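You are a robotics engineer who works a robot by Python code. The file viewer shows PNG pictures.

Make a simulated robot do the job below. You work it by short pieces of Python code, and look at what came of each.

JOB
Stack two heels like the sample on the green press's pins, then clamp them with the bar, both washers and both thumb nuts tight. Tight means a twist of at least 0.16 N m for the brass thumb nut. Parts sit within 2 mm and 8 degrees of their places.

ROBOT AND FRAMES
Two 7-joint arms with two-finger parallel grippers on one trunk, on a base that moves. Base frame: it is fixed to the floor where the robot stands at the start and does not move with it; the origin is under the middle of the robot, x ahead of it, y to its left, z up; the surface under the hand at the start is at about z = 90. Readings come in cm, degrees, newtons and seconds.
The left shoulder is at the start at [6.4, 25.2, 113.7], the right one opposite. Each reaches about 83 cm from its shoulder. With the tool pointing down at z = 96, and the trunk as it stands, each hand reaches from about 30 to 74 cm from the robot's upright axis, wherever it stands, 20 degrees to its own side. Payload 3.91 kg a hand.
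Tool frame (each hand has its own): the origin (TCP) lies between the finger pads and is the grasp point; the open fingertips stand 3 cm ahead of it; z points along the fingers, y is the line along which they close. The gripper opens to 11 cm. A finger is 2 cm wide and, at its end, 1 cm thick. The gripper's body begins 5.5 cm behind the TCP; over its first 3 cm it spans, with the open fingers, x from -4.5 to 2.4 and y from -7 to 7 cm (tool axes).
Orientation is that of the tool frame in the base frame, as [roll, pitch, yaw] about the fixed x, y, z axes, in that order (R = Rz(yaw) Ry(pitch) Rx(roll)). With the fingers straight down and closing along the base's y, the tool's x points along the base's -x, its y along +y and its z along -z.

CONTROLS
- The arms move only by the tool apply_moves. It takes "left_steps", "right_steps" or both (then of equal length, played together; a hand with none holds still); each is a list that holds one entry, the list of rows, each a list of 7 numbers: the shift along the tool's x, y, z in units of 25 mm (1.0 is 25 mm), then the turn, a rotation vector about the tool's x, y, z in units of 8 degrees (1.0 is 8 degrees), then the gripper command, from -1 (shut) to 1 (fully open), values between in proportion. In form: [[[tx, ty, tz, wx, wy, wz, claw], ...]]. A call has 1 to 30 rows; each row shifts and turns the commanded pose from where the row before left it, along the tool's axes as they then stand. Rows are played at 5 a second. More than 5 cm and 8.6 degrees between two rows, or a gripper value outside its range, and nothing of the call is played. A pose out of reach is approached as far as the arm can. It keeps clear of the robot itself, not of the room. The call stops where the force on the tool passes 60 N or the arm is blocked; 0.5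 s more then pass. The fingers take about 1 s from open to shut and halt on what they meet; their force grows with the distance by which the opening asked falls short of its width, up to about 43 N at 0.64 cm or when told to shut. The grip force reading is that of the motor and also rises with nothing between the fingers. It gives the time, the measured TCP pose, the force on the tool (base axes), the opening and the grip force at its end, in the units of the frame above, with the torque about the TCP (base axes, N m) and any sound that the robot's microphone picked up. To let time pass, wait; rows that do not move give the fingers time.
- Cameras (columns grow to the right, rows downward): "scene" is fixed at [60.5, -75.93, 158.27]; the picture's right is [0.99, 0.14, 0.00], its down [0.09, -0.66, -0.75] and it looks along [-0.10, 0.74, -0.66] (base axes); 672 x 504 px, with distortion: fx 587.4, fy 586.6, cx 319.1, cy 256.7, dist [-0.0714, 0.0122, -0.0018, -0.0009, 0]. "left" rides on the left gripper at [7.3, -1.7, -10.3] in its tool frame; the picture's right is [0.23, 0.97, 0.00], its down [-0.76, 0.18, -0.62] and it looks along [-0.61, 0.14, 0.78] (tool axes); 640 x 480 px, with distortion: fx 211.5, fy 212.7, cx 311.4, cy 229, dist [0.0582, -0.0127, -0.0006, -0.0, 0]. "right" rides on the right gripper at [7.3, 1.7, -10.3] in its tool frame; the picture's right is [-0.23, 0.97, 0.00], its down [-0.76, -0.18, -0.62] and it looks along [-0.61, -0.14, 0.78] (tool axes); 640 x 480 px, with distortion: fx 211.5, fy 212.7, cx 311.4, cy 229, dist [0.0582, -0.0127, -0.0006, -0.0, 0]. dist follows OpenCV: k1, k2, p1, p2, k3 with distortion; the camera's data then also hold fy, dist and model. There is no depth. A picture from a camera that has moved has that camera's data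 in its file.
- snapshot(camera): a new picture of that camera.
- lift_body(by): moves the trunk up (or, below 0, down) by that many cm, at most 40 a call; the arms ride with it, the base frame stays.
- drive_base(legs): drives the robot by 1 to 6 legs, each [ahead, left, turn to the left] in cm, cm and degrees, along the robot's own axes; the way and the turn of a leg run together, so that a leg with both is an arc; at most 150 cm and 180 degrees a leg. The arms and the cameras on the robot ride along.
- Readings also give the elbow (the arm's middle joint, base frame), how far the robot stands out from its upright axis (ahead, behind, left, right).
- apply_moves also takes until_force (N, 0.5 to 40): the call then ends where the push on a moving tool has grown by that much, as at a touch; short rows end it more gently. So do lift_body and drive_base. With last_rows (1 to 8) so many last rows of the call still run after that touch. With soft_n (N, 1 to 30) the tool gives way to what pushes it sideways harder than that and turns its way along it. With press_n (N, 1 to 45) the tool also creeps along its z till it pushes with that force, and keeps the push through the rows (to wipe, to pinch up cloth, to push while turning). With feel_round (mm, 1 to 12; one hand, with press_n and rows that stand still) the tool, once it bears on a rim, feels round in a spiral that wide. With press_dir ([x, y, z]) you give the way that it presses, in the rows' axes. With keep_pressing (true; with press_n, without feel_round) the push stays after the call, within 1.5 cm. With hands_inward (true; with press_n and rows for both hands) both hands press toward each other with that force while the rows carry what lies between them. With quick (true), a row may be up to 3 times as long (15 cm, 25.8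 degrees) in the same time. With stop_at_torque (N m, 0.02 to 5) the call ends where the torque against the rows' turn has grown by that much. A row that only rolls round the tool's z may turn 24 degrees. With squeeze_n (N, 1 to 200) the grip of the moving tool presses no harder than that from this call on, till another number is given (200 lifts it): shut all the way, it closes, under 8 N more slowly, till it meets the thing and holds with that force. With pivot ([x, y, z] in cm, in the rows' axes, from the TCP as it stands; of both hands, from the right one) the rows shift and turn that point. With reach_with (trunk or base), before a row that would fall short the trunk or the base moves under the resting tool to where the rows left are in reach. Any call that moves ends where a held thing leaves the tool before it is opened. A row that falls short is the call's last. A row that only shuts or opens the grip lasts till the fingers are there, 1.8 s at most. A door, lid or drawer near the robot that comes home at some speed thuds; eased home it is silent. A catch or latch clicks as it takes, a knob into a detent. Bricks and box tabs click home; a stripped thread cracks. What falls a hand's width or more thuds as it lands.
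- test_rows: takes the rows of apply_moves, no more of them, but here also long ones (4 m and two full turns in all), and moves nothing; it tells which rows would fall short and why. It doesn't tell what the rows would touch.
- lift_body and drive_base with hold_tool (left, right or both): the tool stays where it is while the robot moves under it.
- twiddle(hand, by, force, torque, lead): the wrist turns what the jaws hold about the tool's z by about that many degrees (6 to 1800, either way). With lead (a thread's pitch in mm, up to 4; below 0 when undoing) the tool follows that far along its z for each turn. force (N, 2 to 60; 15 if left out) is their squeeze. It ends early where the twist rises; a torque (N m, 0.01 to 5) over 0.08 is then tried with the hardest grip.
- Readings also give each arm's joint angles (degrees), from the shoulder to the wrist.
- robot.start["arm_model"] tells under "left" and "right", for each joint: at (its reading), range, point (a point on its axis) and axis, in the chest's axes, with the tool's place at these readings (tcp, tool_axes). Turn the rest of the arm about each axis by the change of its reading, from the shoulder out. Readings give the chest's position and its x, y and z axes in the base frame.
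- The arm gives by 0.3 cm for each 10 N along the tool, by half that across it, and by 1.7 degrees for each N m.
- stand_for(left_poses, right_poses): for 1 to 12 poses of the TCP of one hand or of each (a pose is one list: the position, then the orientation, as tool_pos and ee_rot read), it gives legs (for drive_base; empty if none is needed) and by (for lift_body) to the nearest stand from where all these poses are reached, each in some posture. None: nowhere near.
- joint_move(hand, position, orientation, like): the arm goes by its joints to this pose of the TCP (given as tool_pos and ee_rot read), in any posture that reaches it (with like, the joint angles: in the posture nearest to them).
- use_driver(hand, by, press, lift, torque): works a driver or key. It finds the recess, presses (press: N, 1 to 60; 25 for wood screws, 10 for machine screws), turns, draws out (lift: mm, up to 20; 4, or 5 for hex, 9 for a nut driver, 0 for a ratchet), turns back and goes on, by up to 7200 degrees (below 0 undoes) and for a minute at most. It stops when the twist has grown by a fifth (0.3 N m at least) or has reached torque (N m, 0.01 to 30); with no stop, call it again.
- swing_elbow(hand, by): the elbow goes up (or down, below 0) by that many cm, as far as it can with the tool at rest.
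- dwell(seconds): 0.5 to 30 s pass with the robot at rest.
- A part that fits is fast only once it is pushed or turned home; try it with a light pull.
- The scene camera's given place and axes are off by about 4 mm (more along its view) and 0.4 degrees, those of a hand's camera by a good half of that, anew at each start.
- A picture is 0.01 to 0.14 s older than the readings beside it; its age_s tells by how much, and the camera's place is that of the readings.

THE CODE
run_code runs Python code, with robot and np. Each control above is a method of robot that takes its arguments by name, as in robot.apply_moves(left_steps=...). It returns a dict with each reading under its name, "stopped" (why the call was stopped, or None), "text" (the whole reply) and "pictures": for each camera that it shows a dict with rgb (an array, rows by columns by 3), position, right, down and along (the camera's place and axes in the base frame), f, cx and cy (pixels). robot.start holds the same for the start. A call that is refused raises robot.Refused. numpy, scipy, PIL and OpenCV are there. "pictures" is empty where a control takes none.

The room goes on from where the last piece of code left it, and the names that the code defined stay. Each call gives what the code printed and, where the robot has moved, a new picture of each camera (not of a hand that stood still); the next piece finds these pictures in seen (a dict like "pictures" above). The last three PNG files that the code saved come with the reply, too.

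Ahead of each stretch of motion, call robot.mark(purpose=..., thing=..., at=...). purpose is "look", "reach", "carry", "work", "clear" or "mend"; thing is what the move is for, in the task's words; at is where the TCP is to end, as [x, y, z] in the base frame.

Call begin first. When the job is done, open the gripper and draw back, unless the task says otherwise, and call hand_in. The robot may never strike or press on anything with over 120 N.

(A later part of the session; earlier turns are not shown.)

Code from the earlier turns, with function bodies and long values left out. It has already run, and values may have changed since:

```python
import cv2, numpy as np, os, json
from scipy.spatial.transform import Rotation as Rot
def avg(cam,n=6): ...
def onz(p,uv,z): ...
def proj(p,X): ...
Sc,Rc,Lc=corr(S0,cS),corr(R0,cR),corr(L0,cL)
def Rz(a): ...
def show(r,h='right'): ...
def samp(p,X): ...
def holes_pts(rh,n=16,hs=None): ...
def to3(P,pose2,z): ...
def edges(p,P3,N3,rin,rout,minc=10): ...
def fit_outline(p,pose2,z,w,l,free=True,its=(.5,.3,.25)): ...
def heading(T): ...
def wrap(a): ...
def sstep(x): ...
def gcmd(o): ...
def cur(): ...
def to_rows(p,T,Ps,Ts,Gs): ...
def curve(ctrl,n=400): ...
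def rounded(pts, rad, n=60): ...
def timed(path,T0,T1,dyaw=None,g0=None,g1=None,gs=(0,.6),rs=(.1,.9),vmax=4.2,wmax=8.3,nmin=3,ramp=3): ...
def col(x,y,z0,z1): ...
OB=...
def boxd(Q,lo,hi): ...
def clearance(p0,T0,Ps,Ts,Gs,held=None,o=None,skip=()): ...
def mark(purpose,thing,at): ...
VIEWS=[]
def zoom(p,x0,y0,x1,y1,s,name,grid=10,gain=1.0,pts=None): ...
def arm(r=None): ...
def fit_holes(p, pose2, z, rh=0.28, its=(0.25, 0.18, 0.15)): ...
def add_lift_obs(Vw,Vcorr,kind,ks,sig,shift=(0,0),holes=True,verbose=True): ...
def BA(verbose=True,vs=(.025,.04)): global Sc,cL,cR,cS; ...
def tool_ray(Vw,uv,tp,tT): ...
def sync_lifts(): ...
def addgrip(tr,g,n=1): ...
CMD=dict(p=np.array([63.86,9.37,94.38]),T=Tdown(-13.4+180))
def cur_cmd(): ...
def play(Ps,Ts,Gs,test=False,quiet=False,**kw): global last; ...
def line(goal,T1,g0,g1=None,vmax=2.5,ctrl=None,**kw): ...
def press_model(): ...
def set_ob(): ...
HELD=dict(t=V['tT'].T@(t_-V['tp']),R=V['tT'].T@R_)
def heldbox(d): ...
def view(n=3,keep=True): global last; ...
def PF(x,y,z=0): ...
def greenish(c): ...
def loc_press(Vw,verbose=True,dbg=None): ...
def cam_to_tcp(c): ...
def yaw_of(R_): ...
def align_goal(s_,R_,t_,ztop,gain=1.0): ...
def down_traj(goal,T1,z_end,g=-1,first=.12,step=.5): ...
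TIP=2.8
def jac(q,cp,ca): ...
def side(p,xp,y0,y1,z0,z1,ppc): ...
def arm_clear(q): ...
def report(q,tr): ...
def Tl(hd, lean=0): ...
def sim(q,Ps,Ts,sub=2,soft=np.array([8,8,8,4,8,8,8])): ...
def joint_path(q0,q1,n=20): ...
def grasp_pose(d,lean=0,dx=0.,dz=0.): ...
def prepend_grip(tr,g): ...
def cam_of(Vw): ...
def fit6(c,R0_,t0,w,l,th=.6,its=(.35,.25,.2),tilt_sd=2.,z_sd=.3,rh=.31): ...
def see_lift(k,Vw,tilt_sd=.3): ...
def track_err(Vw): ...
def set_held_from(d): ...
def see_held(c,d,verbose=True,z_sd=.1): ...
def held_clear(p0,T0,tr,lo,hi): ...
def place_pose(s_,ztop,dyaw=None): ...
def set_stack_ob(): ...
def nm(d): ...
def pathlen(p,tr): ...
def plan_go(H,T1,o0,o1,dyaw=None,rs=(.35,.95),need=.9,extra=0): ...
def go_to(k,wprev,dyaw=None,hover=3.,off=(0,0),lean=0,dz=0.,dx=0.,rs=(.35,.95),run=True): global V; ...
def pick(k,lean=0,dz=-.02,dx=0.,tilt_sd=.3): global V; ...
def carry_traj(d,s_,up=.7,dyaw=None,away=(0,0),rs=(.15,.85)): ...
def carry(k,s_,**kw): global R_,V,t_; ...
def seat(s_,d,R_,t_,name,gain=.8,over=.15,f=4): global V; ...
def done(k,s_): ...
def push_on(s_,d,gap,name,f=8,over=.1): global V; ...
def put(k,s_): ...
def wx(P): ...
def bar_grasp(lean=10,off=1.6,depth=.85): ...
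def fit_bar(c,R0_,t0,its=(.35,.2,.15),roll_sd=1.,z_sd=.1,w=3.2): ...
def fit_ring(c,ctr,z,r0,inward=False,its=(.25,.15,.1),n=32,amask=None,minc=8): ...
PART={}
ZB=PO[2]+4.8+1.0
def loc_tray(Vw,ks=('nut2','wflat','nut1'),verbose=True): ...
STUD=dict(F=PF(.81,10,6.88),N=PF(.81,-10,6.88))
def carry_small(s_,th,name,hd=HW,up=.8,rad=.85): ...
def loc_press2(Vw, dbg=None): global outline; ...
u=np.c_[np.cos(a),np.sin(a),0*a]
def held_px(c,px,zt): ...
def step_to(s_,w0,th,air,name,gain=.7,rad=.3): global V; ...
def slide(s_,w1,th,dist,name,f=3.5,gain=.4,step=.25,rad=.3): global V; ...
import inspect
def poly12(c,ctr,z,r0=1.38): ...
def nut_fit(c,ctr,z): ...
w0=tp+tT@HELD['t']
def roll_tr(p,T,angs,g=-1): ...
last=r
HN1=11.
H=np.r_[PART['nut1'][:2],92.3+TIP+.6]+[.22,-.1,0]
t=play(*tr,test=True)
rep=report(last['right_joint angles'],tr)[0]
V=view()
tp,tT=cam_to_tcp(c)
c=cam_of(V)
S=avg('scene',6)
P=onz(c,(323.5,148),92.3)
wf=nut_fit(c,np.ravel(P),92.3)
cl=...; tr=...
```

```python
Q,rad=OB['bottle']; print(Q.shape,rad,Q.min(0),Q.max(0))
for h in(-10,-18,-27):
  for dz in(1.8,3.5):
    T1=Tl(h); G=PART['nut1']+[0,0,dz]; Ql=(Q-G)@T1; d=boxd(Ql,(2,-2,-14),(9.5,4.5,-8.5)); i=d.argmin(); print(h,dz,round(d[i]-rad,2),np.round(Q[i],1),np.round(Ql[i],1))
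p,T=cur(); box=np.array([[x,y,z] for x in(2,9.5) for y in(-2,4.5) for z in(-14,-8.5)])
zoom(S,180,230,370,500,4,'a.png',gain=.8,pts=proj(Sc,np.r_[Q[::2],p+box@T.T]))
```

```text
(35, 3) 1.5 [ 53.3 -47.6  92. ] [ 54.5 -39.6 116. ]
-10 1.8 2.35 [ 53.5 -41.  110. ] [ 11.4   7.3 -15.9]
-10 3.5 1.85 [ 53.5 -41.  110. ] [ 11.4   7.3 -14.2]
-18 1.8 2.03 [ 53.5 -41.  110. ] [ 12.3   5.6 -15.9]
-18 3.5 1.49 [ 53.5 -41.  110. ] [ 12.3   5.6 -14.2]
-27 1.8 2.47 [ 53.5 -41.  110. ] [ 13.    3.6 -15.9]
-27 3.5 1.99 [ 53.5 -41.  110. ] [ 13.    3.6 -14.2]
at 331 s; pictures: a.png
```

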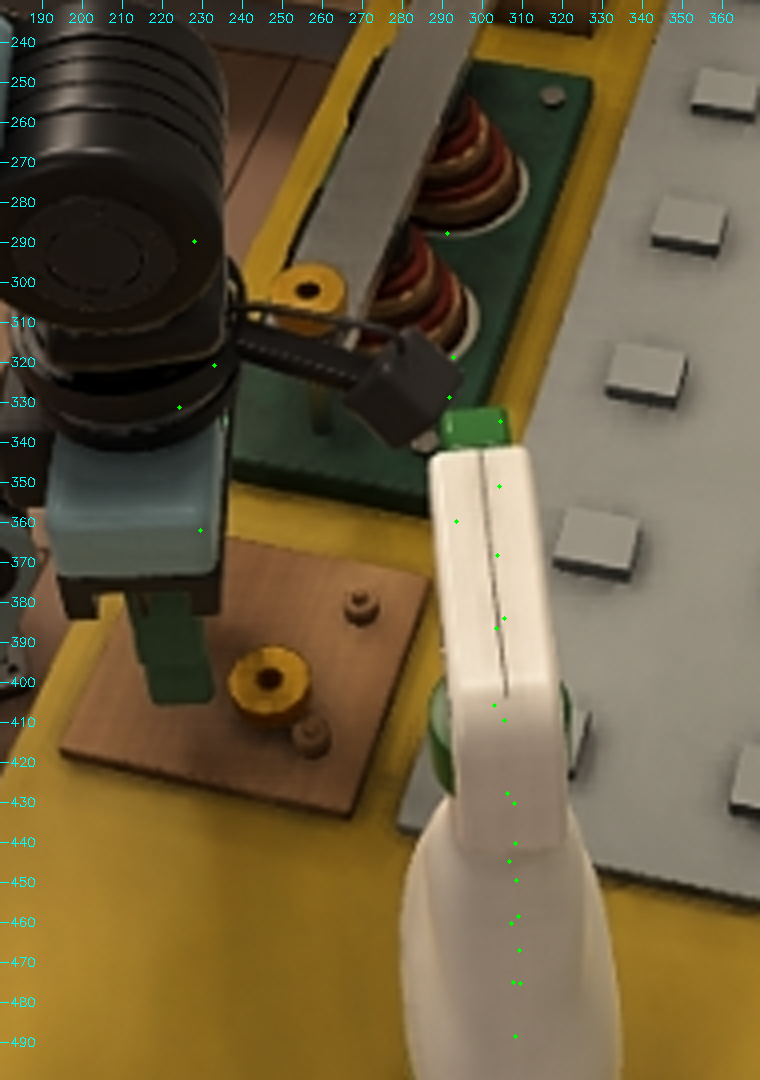

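```python
HN1=-12.
p,T=cur_cmd(); H=np.r_[PART['nut1'][:2],95.65]+[.08,0,0]
tr=line(H,Tl(HN1),gcmd(3.7),gcmd(3.4),vmax=1.2,ctrl=[p+[1,-.3,.3],H+[-.5,.15,.3]])
cl=clearance(p,T,*tr); t=play(*tr,test=True); rep=report(last['right_joint angles'],tr)[0]; print(len(tr[0]),cl,t,rep); print(np.round(tr[0],2))
assert t=='every row is in reach' and cl['bottle']>1.5
mark('mend','thumb nut',H); r=play(*tr)
V=view(); c=cam_of(V); tp,tT=cam_to_tcp(c); wf=nut_fit(c,PART['nut1'],92.3); print(wf,tp, tT.T@(wf[0]-tp))
zoom(V,250,130,380,240,8,'a.png',gain=.7)
```

```text
6 {'bottle': 1.7, 'peg': 1.5, 'peg2': 0.6} every row is in reach bottle 6.3 sw 53 q [66, 130, -69, 115, -68, 60, 24] margin 14(j2)
[[ 41.17 -31.11  95.78]
 [ 41.64 -31.25  95.86]
 [ 42.37 -31.47  95.9 ]
 [ 42.99 -31.65  95.85]
 [ 43.4  -31.78  95.76]
 [ 43.66 -31.86  95.65]]
t 332.5 stop None pos [43.62, -31.8, 95.87] rot [-179.7, 0.1, -12.1] F [0.1, 0.0, -0.6] M [0.0, 0.0, -0.01] open 3.4 gf 0.1
   q [66.6, 130.5, -69.4, 114.6, -68.0, 59.9, 23.9] elbow [16.72, -34.7, 129.02] chest [0.84, 16.15, 114.44] {}
   meas-cmd [-0.05  0.05  0.22] [ 0.31  0.04 -0.1 ]
(array([ 43.58606557, -31.81148999,  92.3       ]), np.float64(19.545380984270444), np.float64(1.2992023869997442)) [ 43.57221079 -31.77971554  95.75555331] [0.02803637 0.03740985 3.45541093]
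at 333 s; pictures: scene, right, a.png
```

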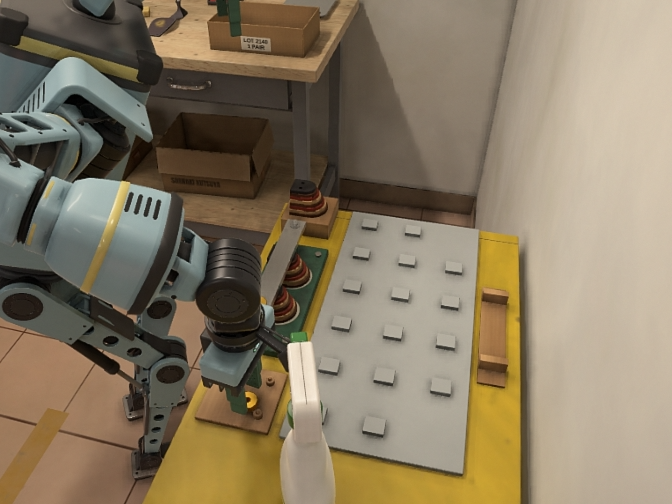

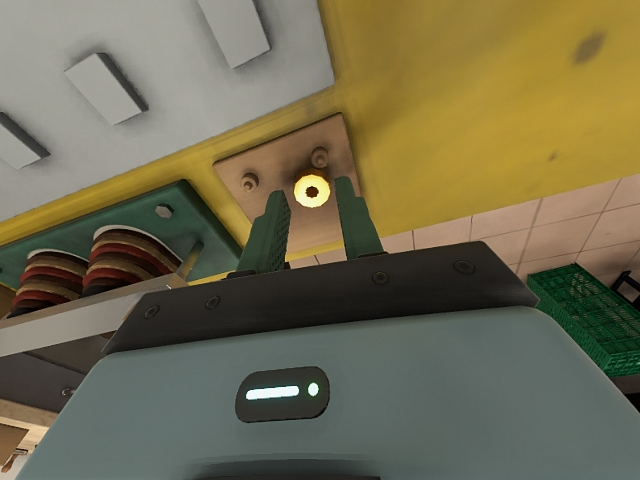

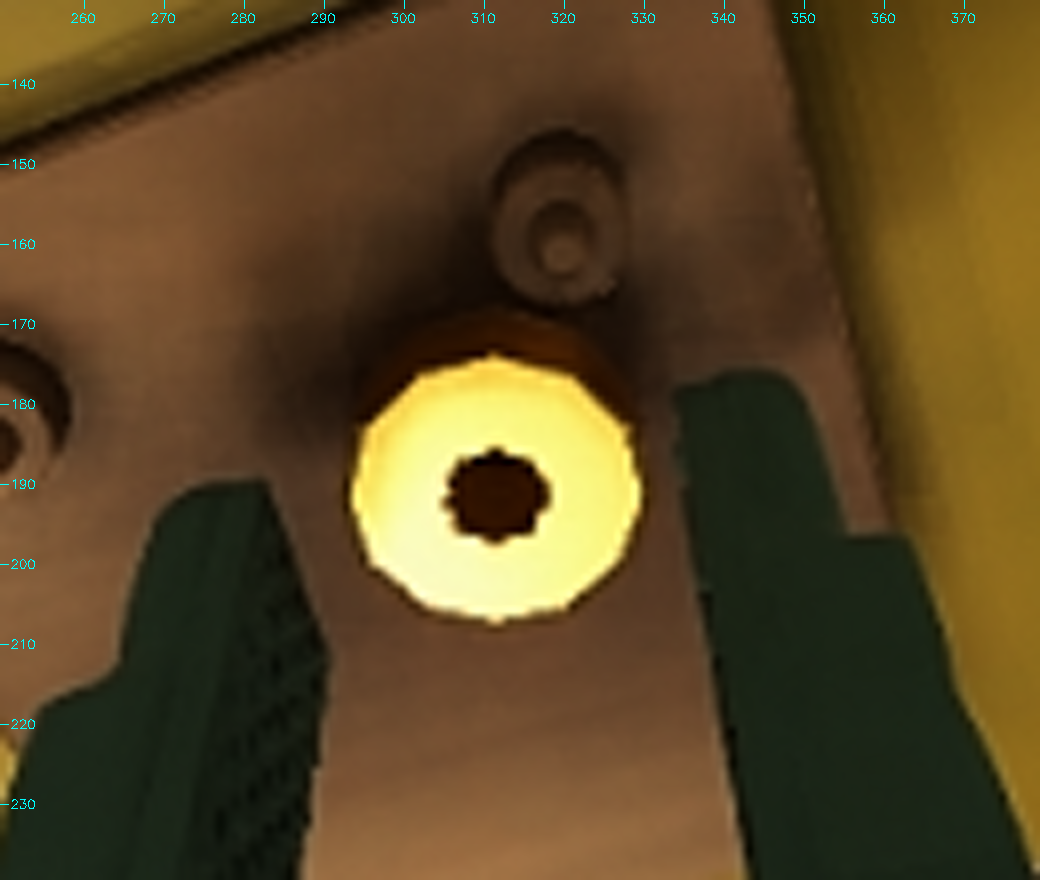

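```python
CMD['T']=Rot.from_rotvec(np.radians([.28,0,0])).as_matrix()@CMD['T']
p,T=cur_cmd(); d=wf[0]-tp
goal=p+np.r_[d[:2]*.5+[-.03,0], d[2]+1.8]
tr=addgrip(line(goal,Tl(HN1),gcmd(3.4),vmax=.7,nmin=3,ramp=1),-1)
print(np.round(tr[0],2),clearance(p,T,*tr))
mark('reach','thumb nut',goal); r=play(*tr,squeeze_n=20)
V=view(); c=cam_of(V); tp,tT=cam_to_tcp(c); print(tp)
w=held_px(c,(311.2,204.5),1.8); wf=nut_fit(c,w,w[2]); print(tT.T@(wf[0]-tp),wf)
zoom(V,270,160,360,240,12,'a.png',gain=.7,pts=proj(c,wf[0]+u*.46))
```

```text
[[ 43.66 -31.86  95.03]
 [ 43.65 -31.87  94.41]
 [ 43.64 -31.87  93.99]
 [ 43.64 -31.87  93.99]] {'bottle': 1.6, 'peg': 1.1, 'peg2': 0.3}
t 334.5 stop None pos [43.47, -31.78, 94.0] rot [179.9, -0.1, -12.1] F [0.0, -0.4, -0.1] M [0.02, 0.03, 0.0] open 2.58 gf 21.9
   q [67.0, 128.6, -71.6, 114.9, -71.0, 58.0, 25.7] elbow [16.95, -35.28, 128.39] chest [0.9, 16.05, 114.54] {}
   meas-cmd [-0.17  0.09  0.01] [-0.12 -0.08 -0.1 ]
[ 43.4507453  -31.79409118  93.95305156]
[-0.06045451 -0.02367939  1.79979704] (array([ 43.39539698, -31.76875102,  92.15311287]), np.float64(19.63202260520568), np.float64(1.3015947858577683))
at 335 s; pictures: scene, right, a.png
```

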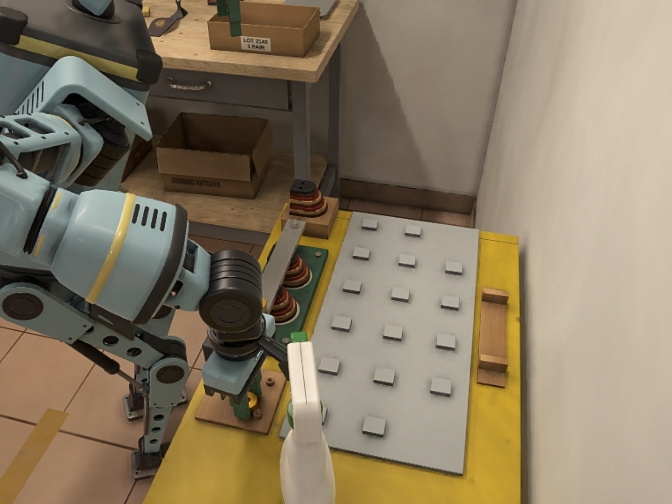

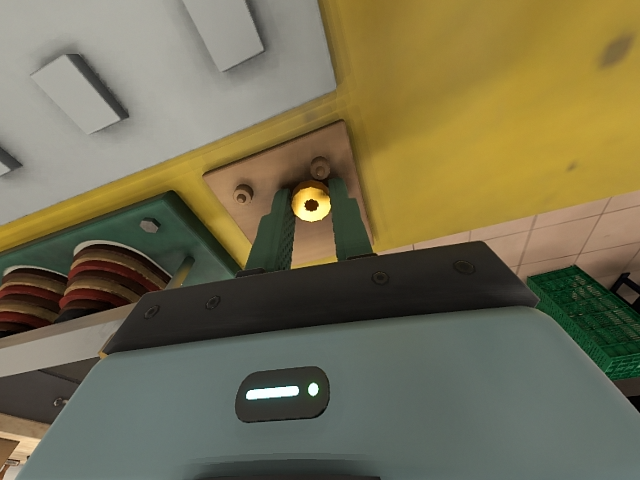

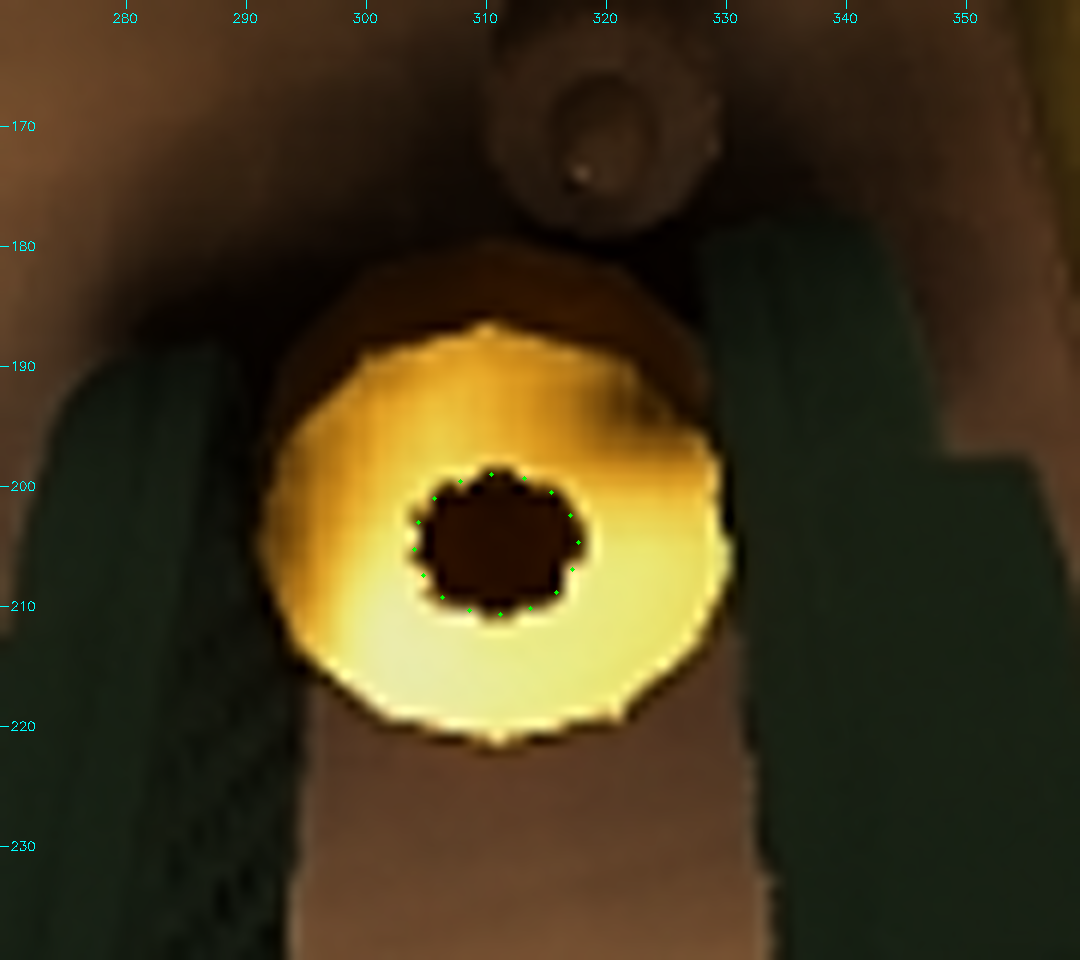

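```python
w=held_px(c,proj(c,wf[0]),1.72); HELD['R']=tT.T@Rz(HN1); print(HELD['t'])
HF=22.
p,T=cur_cmd(); T1=Tl(HF); goal=STUD['F']+[0,0,1.4+.75]-T1@HELD['t']+[.1,0,0]
path=curve([p,p+[-.1,.2,2.5],p+[-.4,1.5,7],np.array([43.2,-27,105.5]),np.array([43.8,-14,105.5]),goal+[0,0,2.8],goal+[0,0,1],goal])
tr=timed(path,T,T1,g0=-1,g1=-1,vmax=3.6,ramp=4,rs=(.1,.85))
cl=clearance(p,T,*tr,o=2.6); cl.update(held_clear(p,T,tr,(-1.36,-1.36,-1.4),(1.36,1.36,0)))
t=play(*tr,test=True); rep=report(last['right_joint angles'],tr)[0]; print(len(tr[0]),cl,t,rep); print(np.round(tr[0],1))
```

```text
[-0.01177712 -0.01174542  1.72      ]
14 {'studN': 1.2, 'studF': 1.3, 'bottle': 1.9, 'stackA': 3.6, 'bar': 2.0, 'peg': 1.5, 'nutN': 0.7, 'peg2': 0.3, 'held-studN': 1.2, 'held-studF': 0.4, 'held-bar': 1.8, 'held-peg': 2.4, 'held-nutN': 0.7, 'held-peg2': -0.1} every row is in reach bottle 6.4 sw 61 q [16, 123, 12, 131, -65, 69, 49] margin 12(j4)
[[ 43.6 -31.8  94.9]
 [ 43.5 -31.3  96.5]
 [ 43.4 -30.   98.8]
 [ 43.4 -27.4 101. ]
 [ 43.5 -24.3 102.5]
 [ 43.6 -21.  103.5]
 [ 43.8 -17.6 104.1]
 [ 43.9 -14.1 104.5]
 [ 44.1 -10.7 104.6]
 [ 44.3  -7.2 104.5]
 [ 44.5  -4.2 104.3]
 [ 44.6  -1.9 103.8]
 [ 44.7  -0.5 103.2]
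 [ 44.7  -0.3 102.5]]
at 335 s; pictures: scene
```

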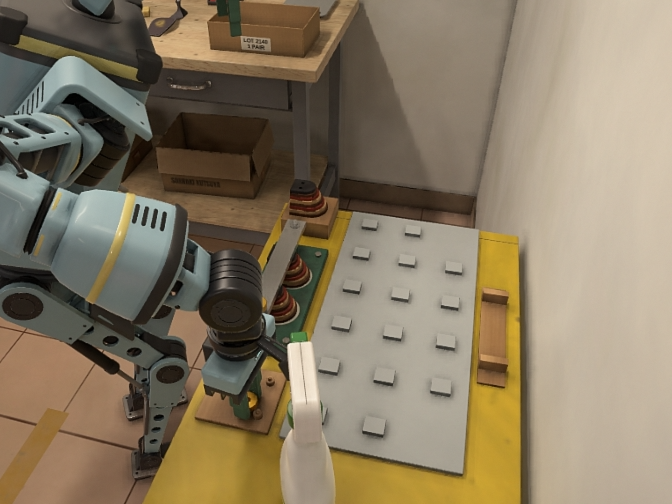

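```python
HF=28.; T1=Tl(HF); goal=STUD['F']+[0,0,1.4+.75]-T1@HELD['t']+[.1,0,0]
path=curve([p,p+[-.1,.2,3.5],p+[-.5,1.8,10],np.array([43.0,-28,108.5]),np.array([43.8,-16,106.5]),goal+[0,0,3],goal+[0,0,1.2],goal])
tr=timed(path,T,T1,g0=-1,g1=-1,vmax=3.6,ramp=4,rs=(.05,.8))
cl=clearance(p,T,*tr,o=2.6); cl.update(held_clear(p,T,tr,(-1.36,-1.36,-1.4),(1.36,1.36,0)))
t=play(*tr,test=True); rep=report(last['right_joint angles'],tr)[0]; print(len(tr[0]),cl,t,rep); print(np.round(tr[0],1))
assert t=='every row is in reach' and cl['bottle']>=1.7 and cl['held-nutN']>1.5 and cl['nutN']>1.5
mark('carry','thumb nut',goal); r=play(*tr); assert not r['stopped']
V=view(); c=loc_press2(V); tp,tT=cam_to_tcp(c); w0=tp+tT@HELD['t']; print('off',np.round(w0-STUD['F']-[0,0,1.4],2))
zoom(V,275,160,345,230,14,'a.png',gain=.7,pts=proj(c,np.r_[STUD['F']+u*.3,w0+u*.44,np.r_[STUD['F'][:2],ZB+.16]+u*.8]))
```

```text
15 {'studN': 3.3, 'studF': 1.3, 'bottle': 1.9, 'stackA': 3.6, 'bar': 2.2, 'peg': 1.6, 'nutN': 2.7, 'peg2': 0.3, 'held-studF': 0.4, 'held-bar': 1.8, 'held-peg2': -0.1} every row is in reach bottle 6.3 sw 60 q [16, 124, 11, 131, -64, 68, 43] margin 13(j4)
[[ 43.6 -31.8  94.8]
 [ 43.5 -31.5  96.5]
 [ 43.4 -30.8  98.9]
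 [ 43.4 -29.1 101.7]
 [ 43.4 -26.5 103.8]
 [ 43.5 -23.4 105. ]
 [ 43.6 -20.1 105.6]
 [ 43.8 -16.8 105.8]
 [ 43.9 -13.4 105.8]
 [ 44.1 -10.1 105.6]
 [ 44.3  -6.8 105.1]
 [ 44.5  -3.9 104.6]
 [ 44.6  -1.7 103.9]
 [ 44.7  -0.5 103.2]
 [ 44.7  -0.3 102.5]]
Traceback (most recent call last):
  File "code108", line 6, in <module>
    assert t=='every row is in reach' and cl['bottle']>=1.7 and cl['held-nutN']>1.5 and cl['nutN']>1.5
                                                                ~~^^^^^^^^^^^^^
KeyError: 'held-nutN'
at 335 s; pictures: scene
```

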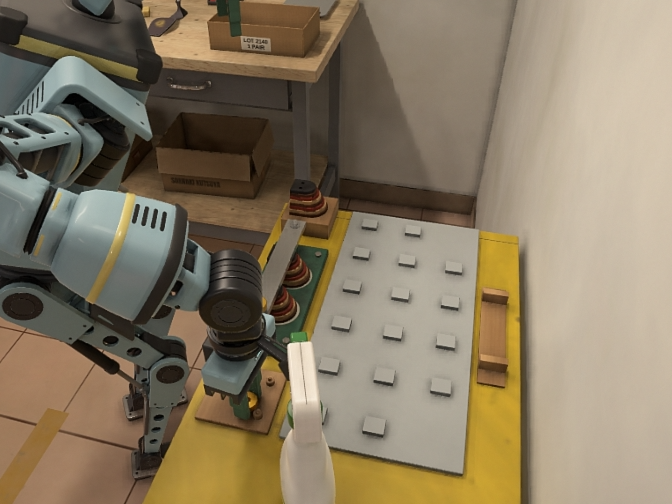

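```python
mark('carry','thumb nut',goal); r=play(*tr); assert not r['stopped']
V=view(); c=loc_press2(V); tp,tT=cam_to_tcp(c); w0=tp+tT@HELD['t']; print('off',np.round(w0-STUD['F']-[0,0,1.4],2))
zoom(V,275,160,345,230,14,'a.png',gain=.7,pts=proj(c,np.r_[STUD['F']+u*.3,w0+u*.44,np.r_[STUD['F'][:2],ZB+.16]+u*.8]))
```

```text
t 338.0 stop None pos [44.79, -0.13, 102.39] rot [-180.0, 0.2, 28.0] F [0.1, -1.1, -0.8] M [-0.04, -0.01, 0.03] open 2.58 gf 21.1
   q [16.2, 124.8, 11.0, 130.9, -63.8, 67.2, 41.9] elbow [32.16, -26.29, 132.1] chest [0.95, 16.08, 114.45] {}
   meas-cmd [ 0.1   0.14 -0.08] [-0.09  0.18  0.  ]
press fit [ 0.111  0.088  0.011  0.024 -0.092 -0.07 ] edges 75 med 0.008 screws [-0.11 -0.02 -0.24 -0.19]
off [0.11 0.11 0.63]
at 338 s; pictures: scene, right, a.png
```

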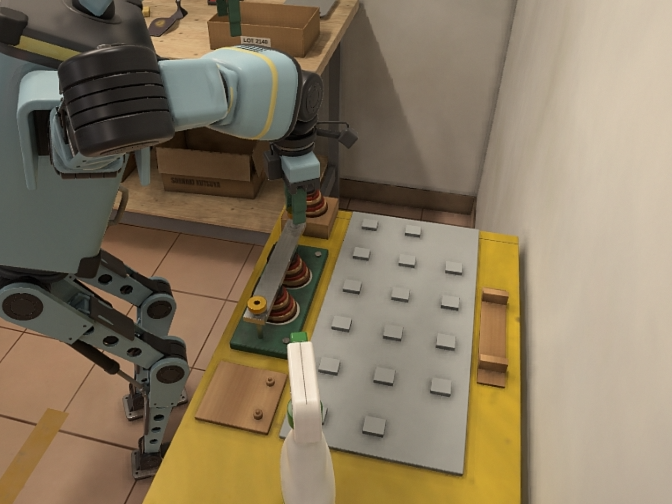

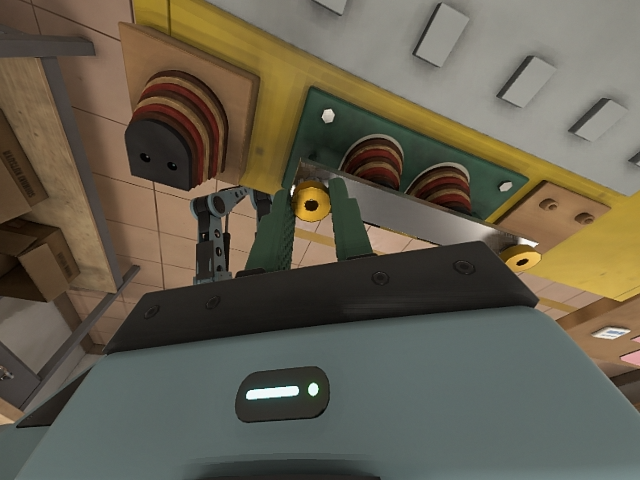

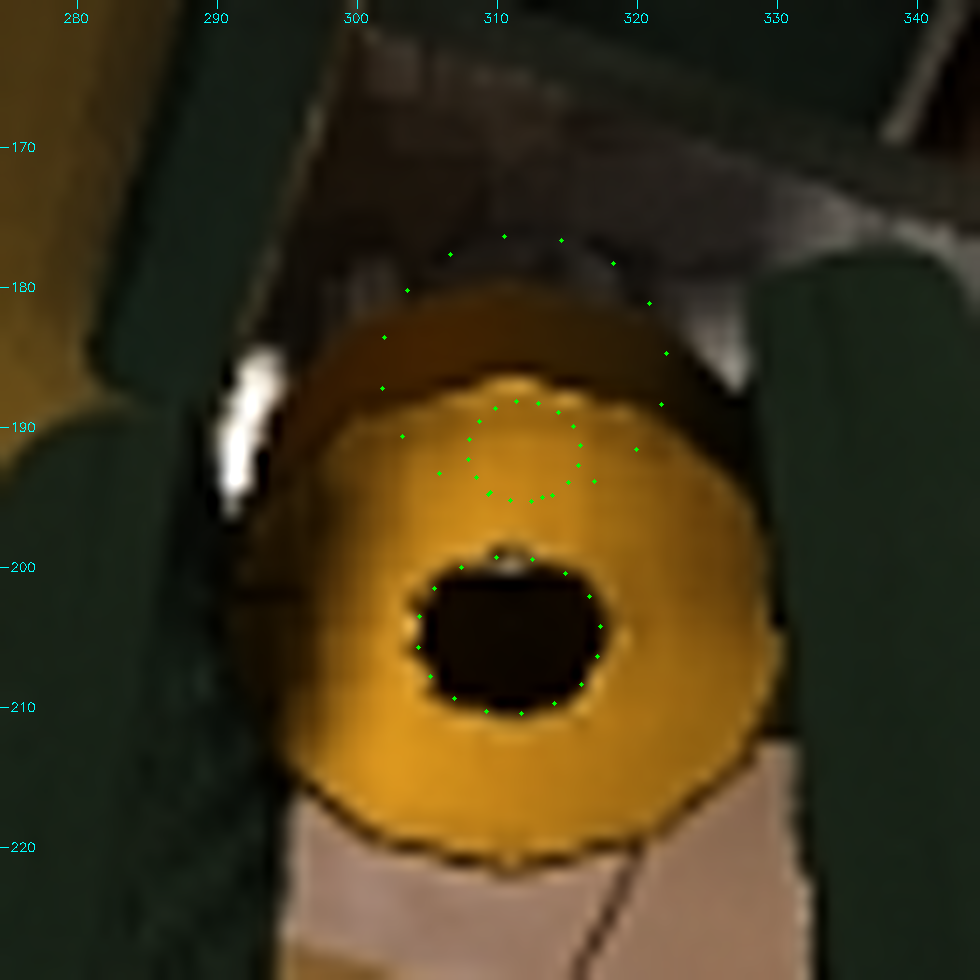

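```python
w1=step_to('F',w0,1.4,.2,'thumb nut',gain=.7)
```

```text
t 338.8 stop None pos [44.69, -0.25, 101.97] rot [-180.0, 0.1, 28.0] F [0.6, -0.4, 1.5] M [-0.02, 0.0, -0.04] open 2.58 gf 21.0
   q [16.1, 124.7, 10.4, 131.5, -64.5, 66.6, 42.4] elbow [32.33, -26.4, 132.0] chest [0.95, 16.09, 114.44] {}
   meas-cmd [ 0.07  0.09 -0.07] [-0.05  0.09  0.  ]
press fit [ 0.114  0.019  0.076  0.033 -0.108 -0.054] edges 76 med 0.006 screws [-0.08  0.01 -0.19 -0.14]
off stud [-0.02  0.02  0.23]
at 339 s; pictures: scene, right, a.png
```

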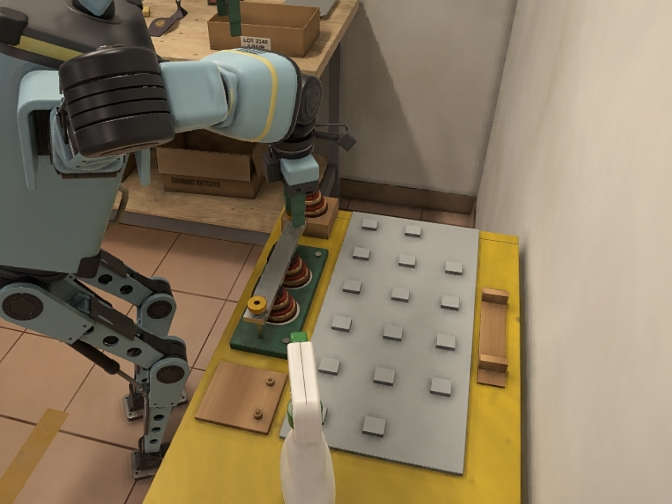

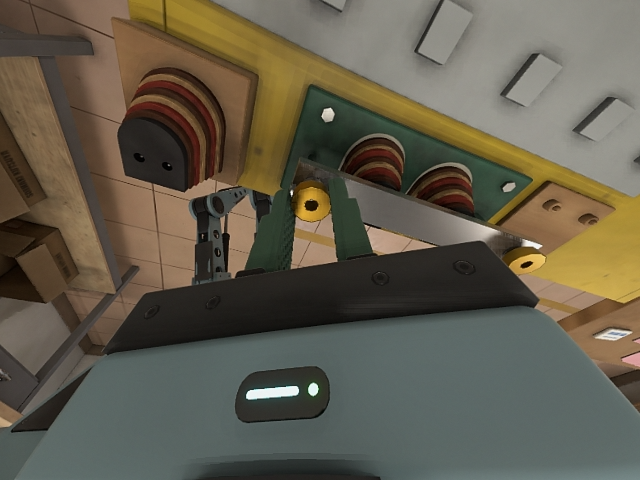

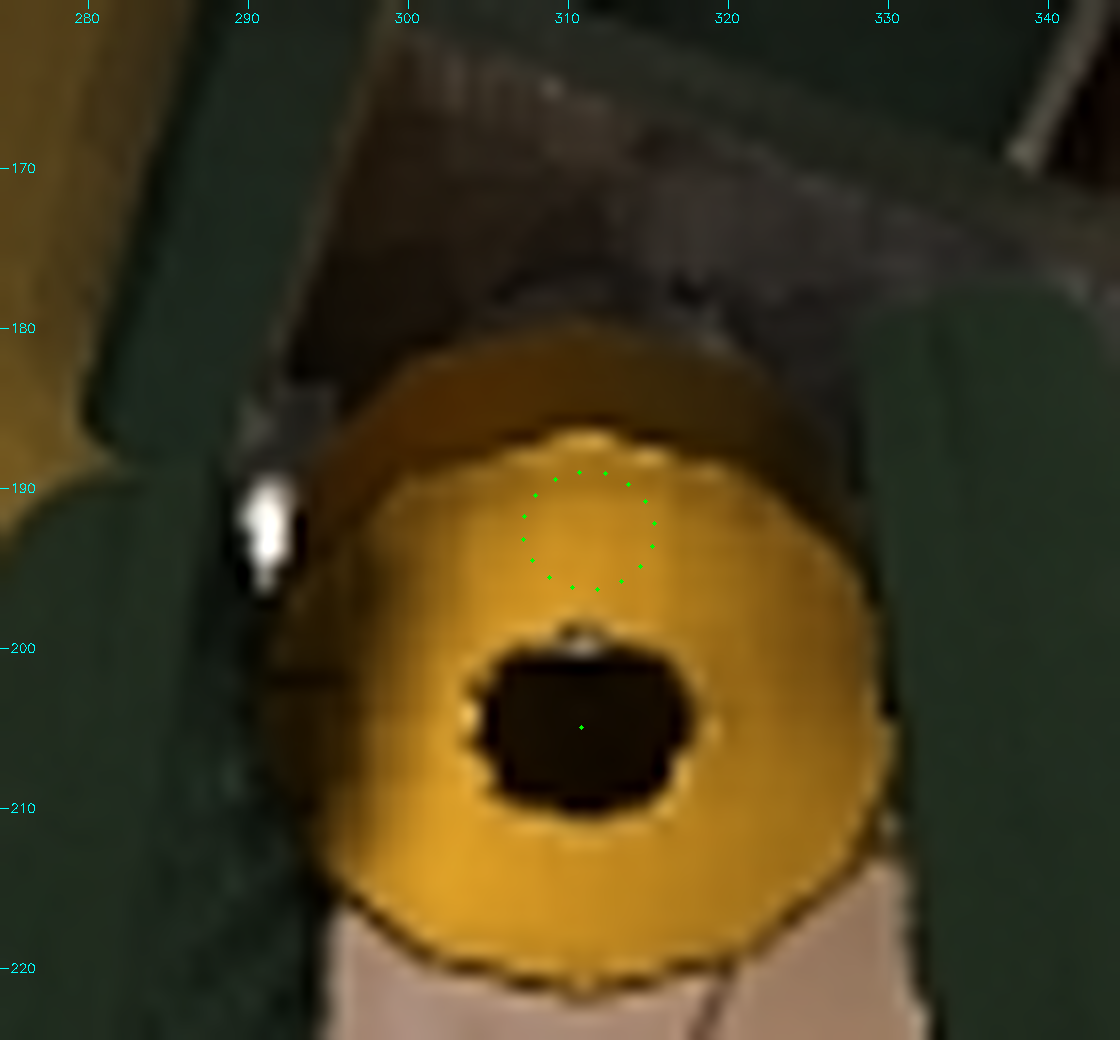

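```python
w2=slide('F',w1,1.4,.9,'thumb nut',f=3.5,gain=.3,step=.12); print(last['text'][-520:]); print(CMD['p'])
c=loc_press2(V); tp,tT=cam_to_tcp(c); wf=nut_fit(c,w2,w2[2]); print('nut in tool',tT.T@(wf[0]-tp),wf[1:],'stud in tool',tT.T@(STUD['F']-tp))
p,T=cur_cmd(); tr=roll_tr(p,T,np.arange(0,121,8)); print(report(last['right_joint angles'],tr)[0],clearance(p,T,*tr,o=4))
tr=roll_tr(p,T,np.arange(0,-61,-8)); print(report(last['right_joint angles'],tr)[0],clearance(p,T,*tr,o=4))
```

```text
t 340.6 stop stopped in row 7 (right hand): the force on the tool changed by as much as was asked; the commanded pose now lies on the row's line, as far along as the tool got pos [44.58, -0.29, 101.37] rot [-179.9, 0.1, 28.0] F [0.6, 0.9, 0.1] M [0.06, 0.0, 0.0] open 2.54 gf 18.5
   q [15.5, 124.4, 10.0, 131.8, -65.4, 65.8, 42.7] elbow [32.98, -26.2, 131.88] chest [0.95, 16.09, 114.45] {}
press fit [ 0.076 -0.011  0.08   0.04  -0.129 -0.068] edges 74 med 0.006 screws [-0.07  0.03 -0.2  -0.23]
off stud [-0.05 -0.03 -0.37] tips over bar 1.03
2.7]
right_elbow: [32.98, -26.2, 131.88]
right joints allow a turn about the tool's z of: [140.0, -220.0]
trunk travel left (down, up): [-39.9, 11.5]
robot x, y, heading: [-3.28, 13.92, 27.6]
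stands out: [45.8, 29.1, 42.6, 60.5]
chest position: [0.95, 16.09, 114.45]
chest axes: [[0.7899, 0.4145, -0.4519], [-0.4646, 0.8855, -0.0001], [0.4001, 0.21, 0.8921]]
stopped in row 7 (right hand): the force on the tool changed by as much as was asked; the commanded pose now lies on the row's line, as far along as the tool got
[ 44.62797279  -0.35023009 101.36128345]
press fit [ 0.076 -0.011  0.08   0.04  -0.129 -0.068] edges 74 med 0.006 screws [-0.07  0.03 -0.2  -0.23]
nut in tool [ 3.30850002e-02 -1.68189472e-03  1.71986689e+00] (np.float64(6.738333193713498), np.float64(1.287424473305932)) stud in tool [ 0.04788077 -0.01464317  2.75248492]
bottle 21.7 sw 42 q [18, 139, 0, 132, -55, 52, 154] margin 8(j2) {'studF': 1.5, 'pinsA': 2.8, 'stackA': 2.2, 'bar': 1.0}
bottle 18.5 sw 66 q [13, 117, 16, 132, -69, 73, -10] margin 12(j4) {'studF': 1.5, 'pinsA': 3.3, 'stackA': 2.4, 'bar': 1.0}
at 341 s; pictures: scene, right, a.png
```

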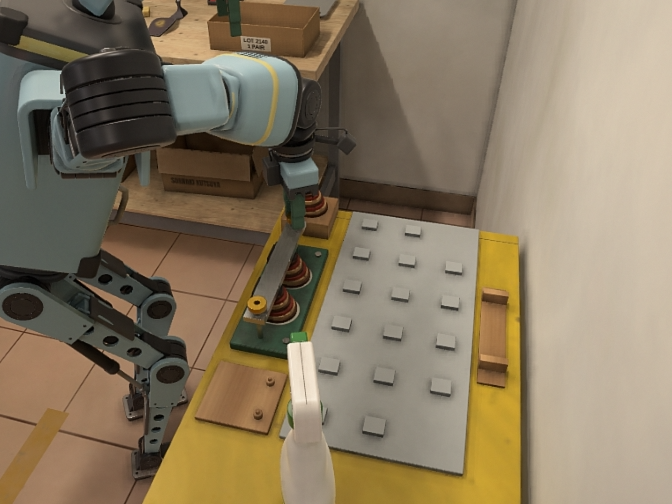

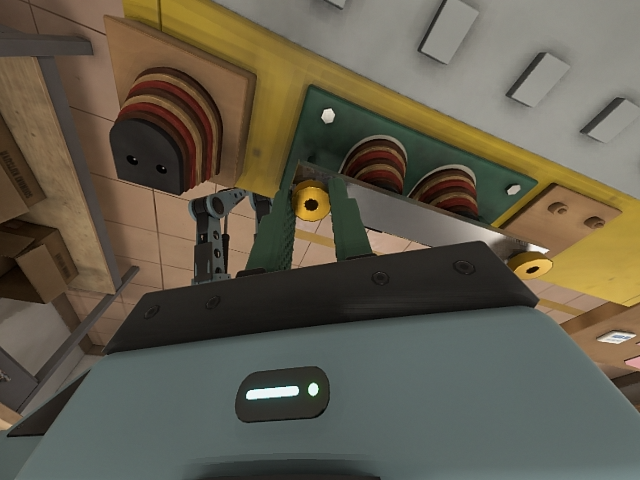

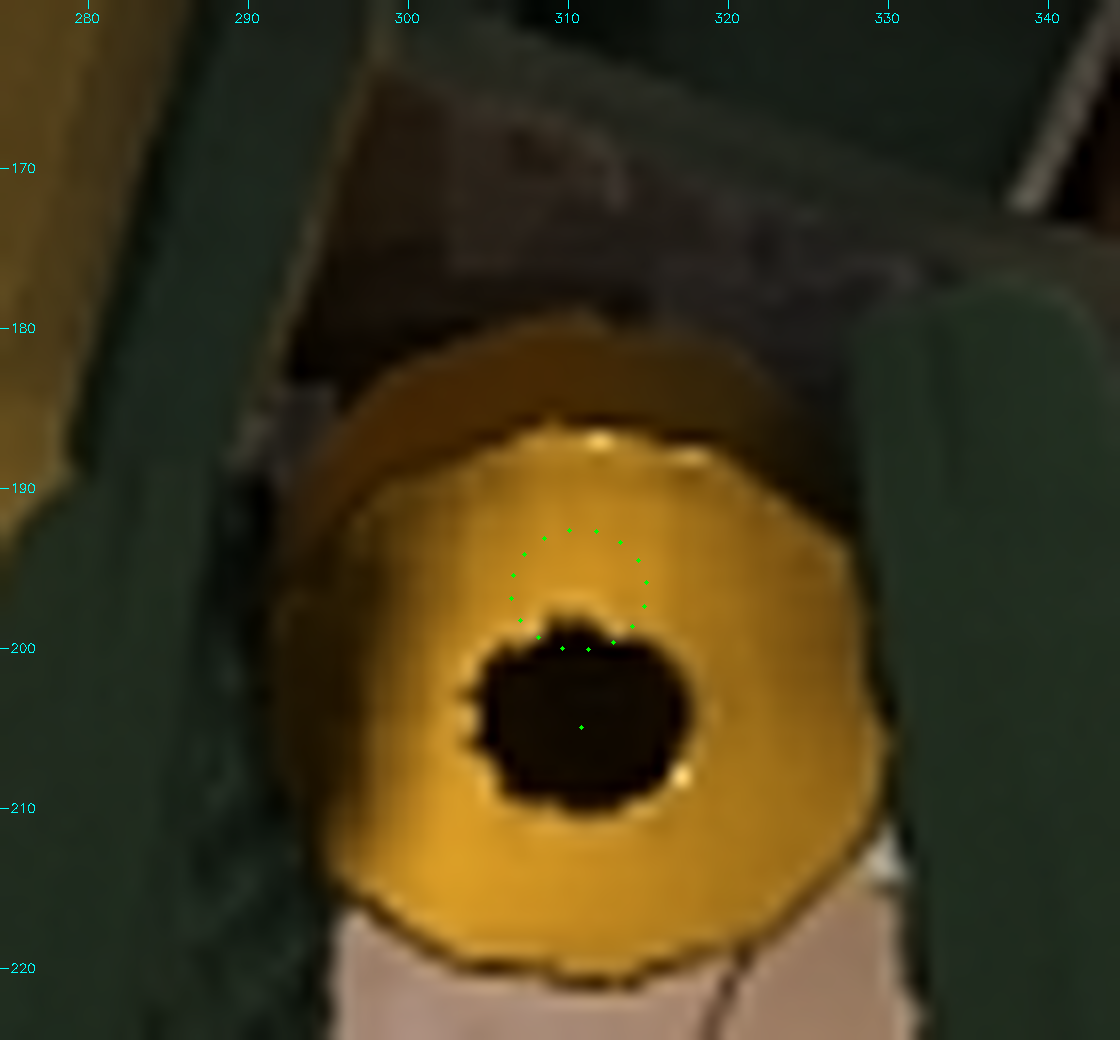

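```python
mark('work','thumb nut',cur()[0])
rows=[[0,0,0,0,0,0,-1]]*1+[[0,0,0,0,0,1.0,-1]]*14
r=robot.apply_moves(right_steps=[rows],press_n=4,pivot=[.035,0,0],stop_at_torque=.08); last=r; show(r); print(r['text'][-450:])
V=view(); zoom(V,275,160,345,230,14,'a.png',gain=.7)
S=avg('scene',6); zoom(S,265,180,335,250,14,'b.png',gain=.8)
```

```text
t 344.0 stop None pos [44.57, -0.29, 101.32] rot [179.9, -0.1, -84.0] F [-1.6, -0.9, 3.0] M [0.01, 0.08, 0.03] open 2.54 gf 18.9
   q [17.0, 147.4, -3.8, 131.7, -46.8, 45.2, 138.3] elbow [29.3, -17.9, 140.66] chest [0.9, 16.1, 114.45] {}
g: 2.54
right_gripper_force: 18.9
right_joint angles: [17.0, 147.4, -3.8, 131.7, -46.8, 45.2, 138.3]
right_elbow: [29.3, -17.9, 140.66]
right joints allow a turn about the tool's z of: [30.0, -330.0]
trunk travel left (down, up): [-39.9, 11.5]
robot x, y, heading: [-3.28, 13.92, 27.6]
stands out: [43.0, 29.1, 42.6, 50.6]
chest position: [0.9, 16.1, 114.45]
chest axes: [[0.7901, 0.4145, -0.4516], [-0.4646, 0.8855, -0.0003], [0.3997, 0.21, 0.8922]]
at 344 s; pictures: scene, right, a.png, b.png
```

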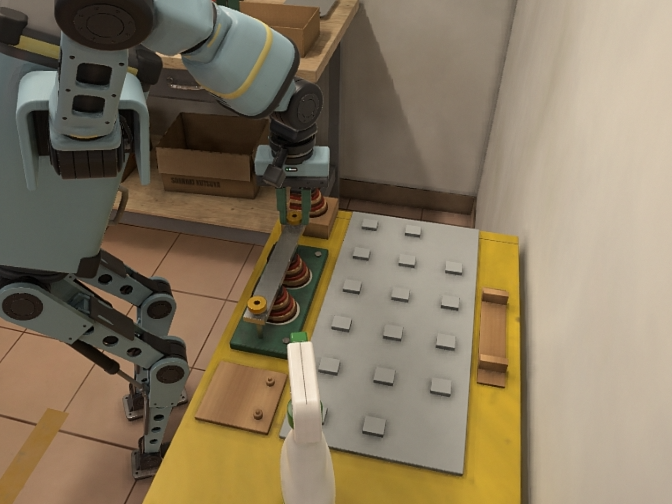

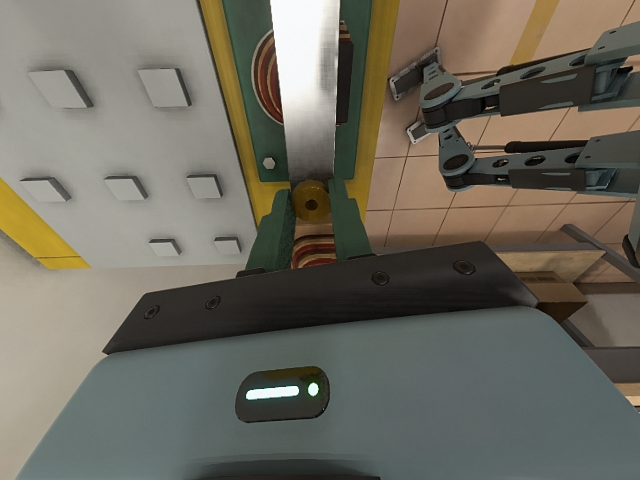

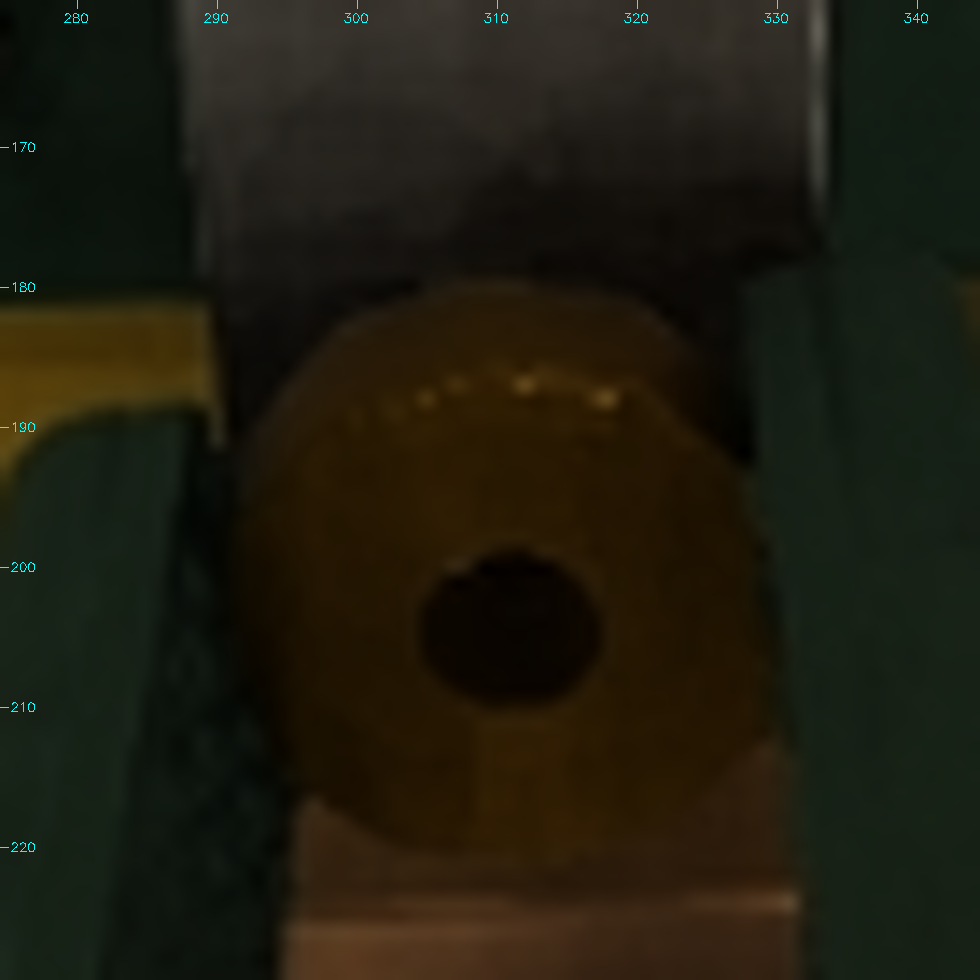

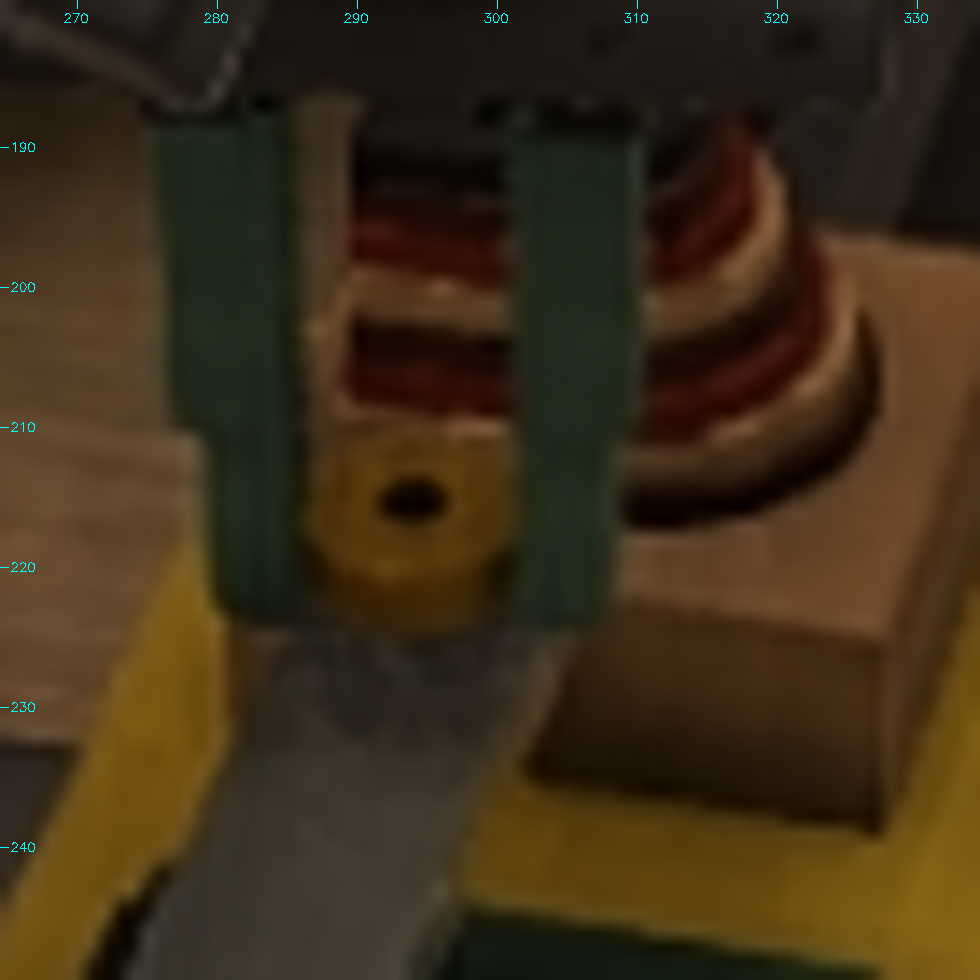

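```python
mark('work','thumb nut',cur()[0]-[0,0,.5])
r=robot.twiddle(hand='right',by=1800,force=15,torque=.26,lead=1.25); last=r; show(r); print(r['text'][-400:])
V=view(); zoom(V,275,160,345,230,14,'a.png',gain=.7)
S=avg('scene',6); zoom(S,265,180,335,250,14,'b.png',gain=.8)
```

```text
t 411.3 stop None pos [44.5, -0.23, 101.0] rot [-179.9, 0.1, -95.3] F [1.2, 0.5, -0.5] M [-0.03, 0.03, 0.03] open 3.98 gf 0.0
   q [17.0, 146.7, -3.7, 132.3, -48.5, 44.9, 150.8] elbow [29.56, -18.18, 140.19] chest [0.89, 16.05, 114.37] {'left_mean force': [-0.08, 0.07, -0.06], 'right_mean force': [0.17, -0.05, -0.13]}
_force: 0.0
right_joint angles: [17.0, 146.7, -3.7, 132.3, -48.5, 44.9, 150.8]
right_elbow: [29.56, -18.18, 140.19]
trunk travel left (down, up): [-39.9, 11.5]
robot x, y, heading: [-3.28, 13.92, 27.6]
stands out: [43.1, 29.1, 42.6, 51.1]
chest position: [0.89, 16.05, 114.37]
chest axes: [[0.7896, 0.4143, -0.4526], [-0.4647, 0.8855, 0.0], [0.4008, 0.2103, 0.8917]]
fingers rolled: 1090.0
strokes: 7
at 411 s; pictures: scene, right, a.png, b.png
```

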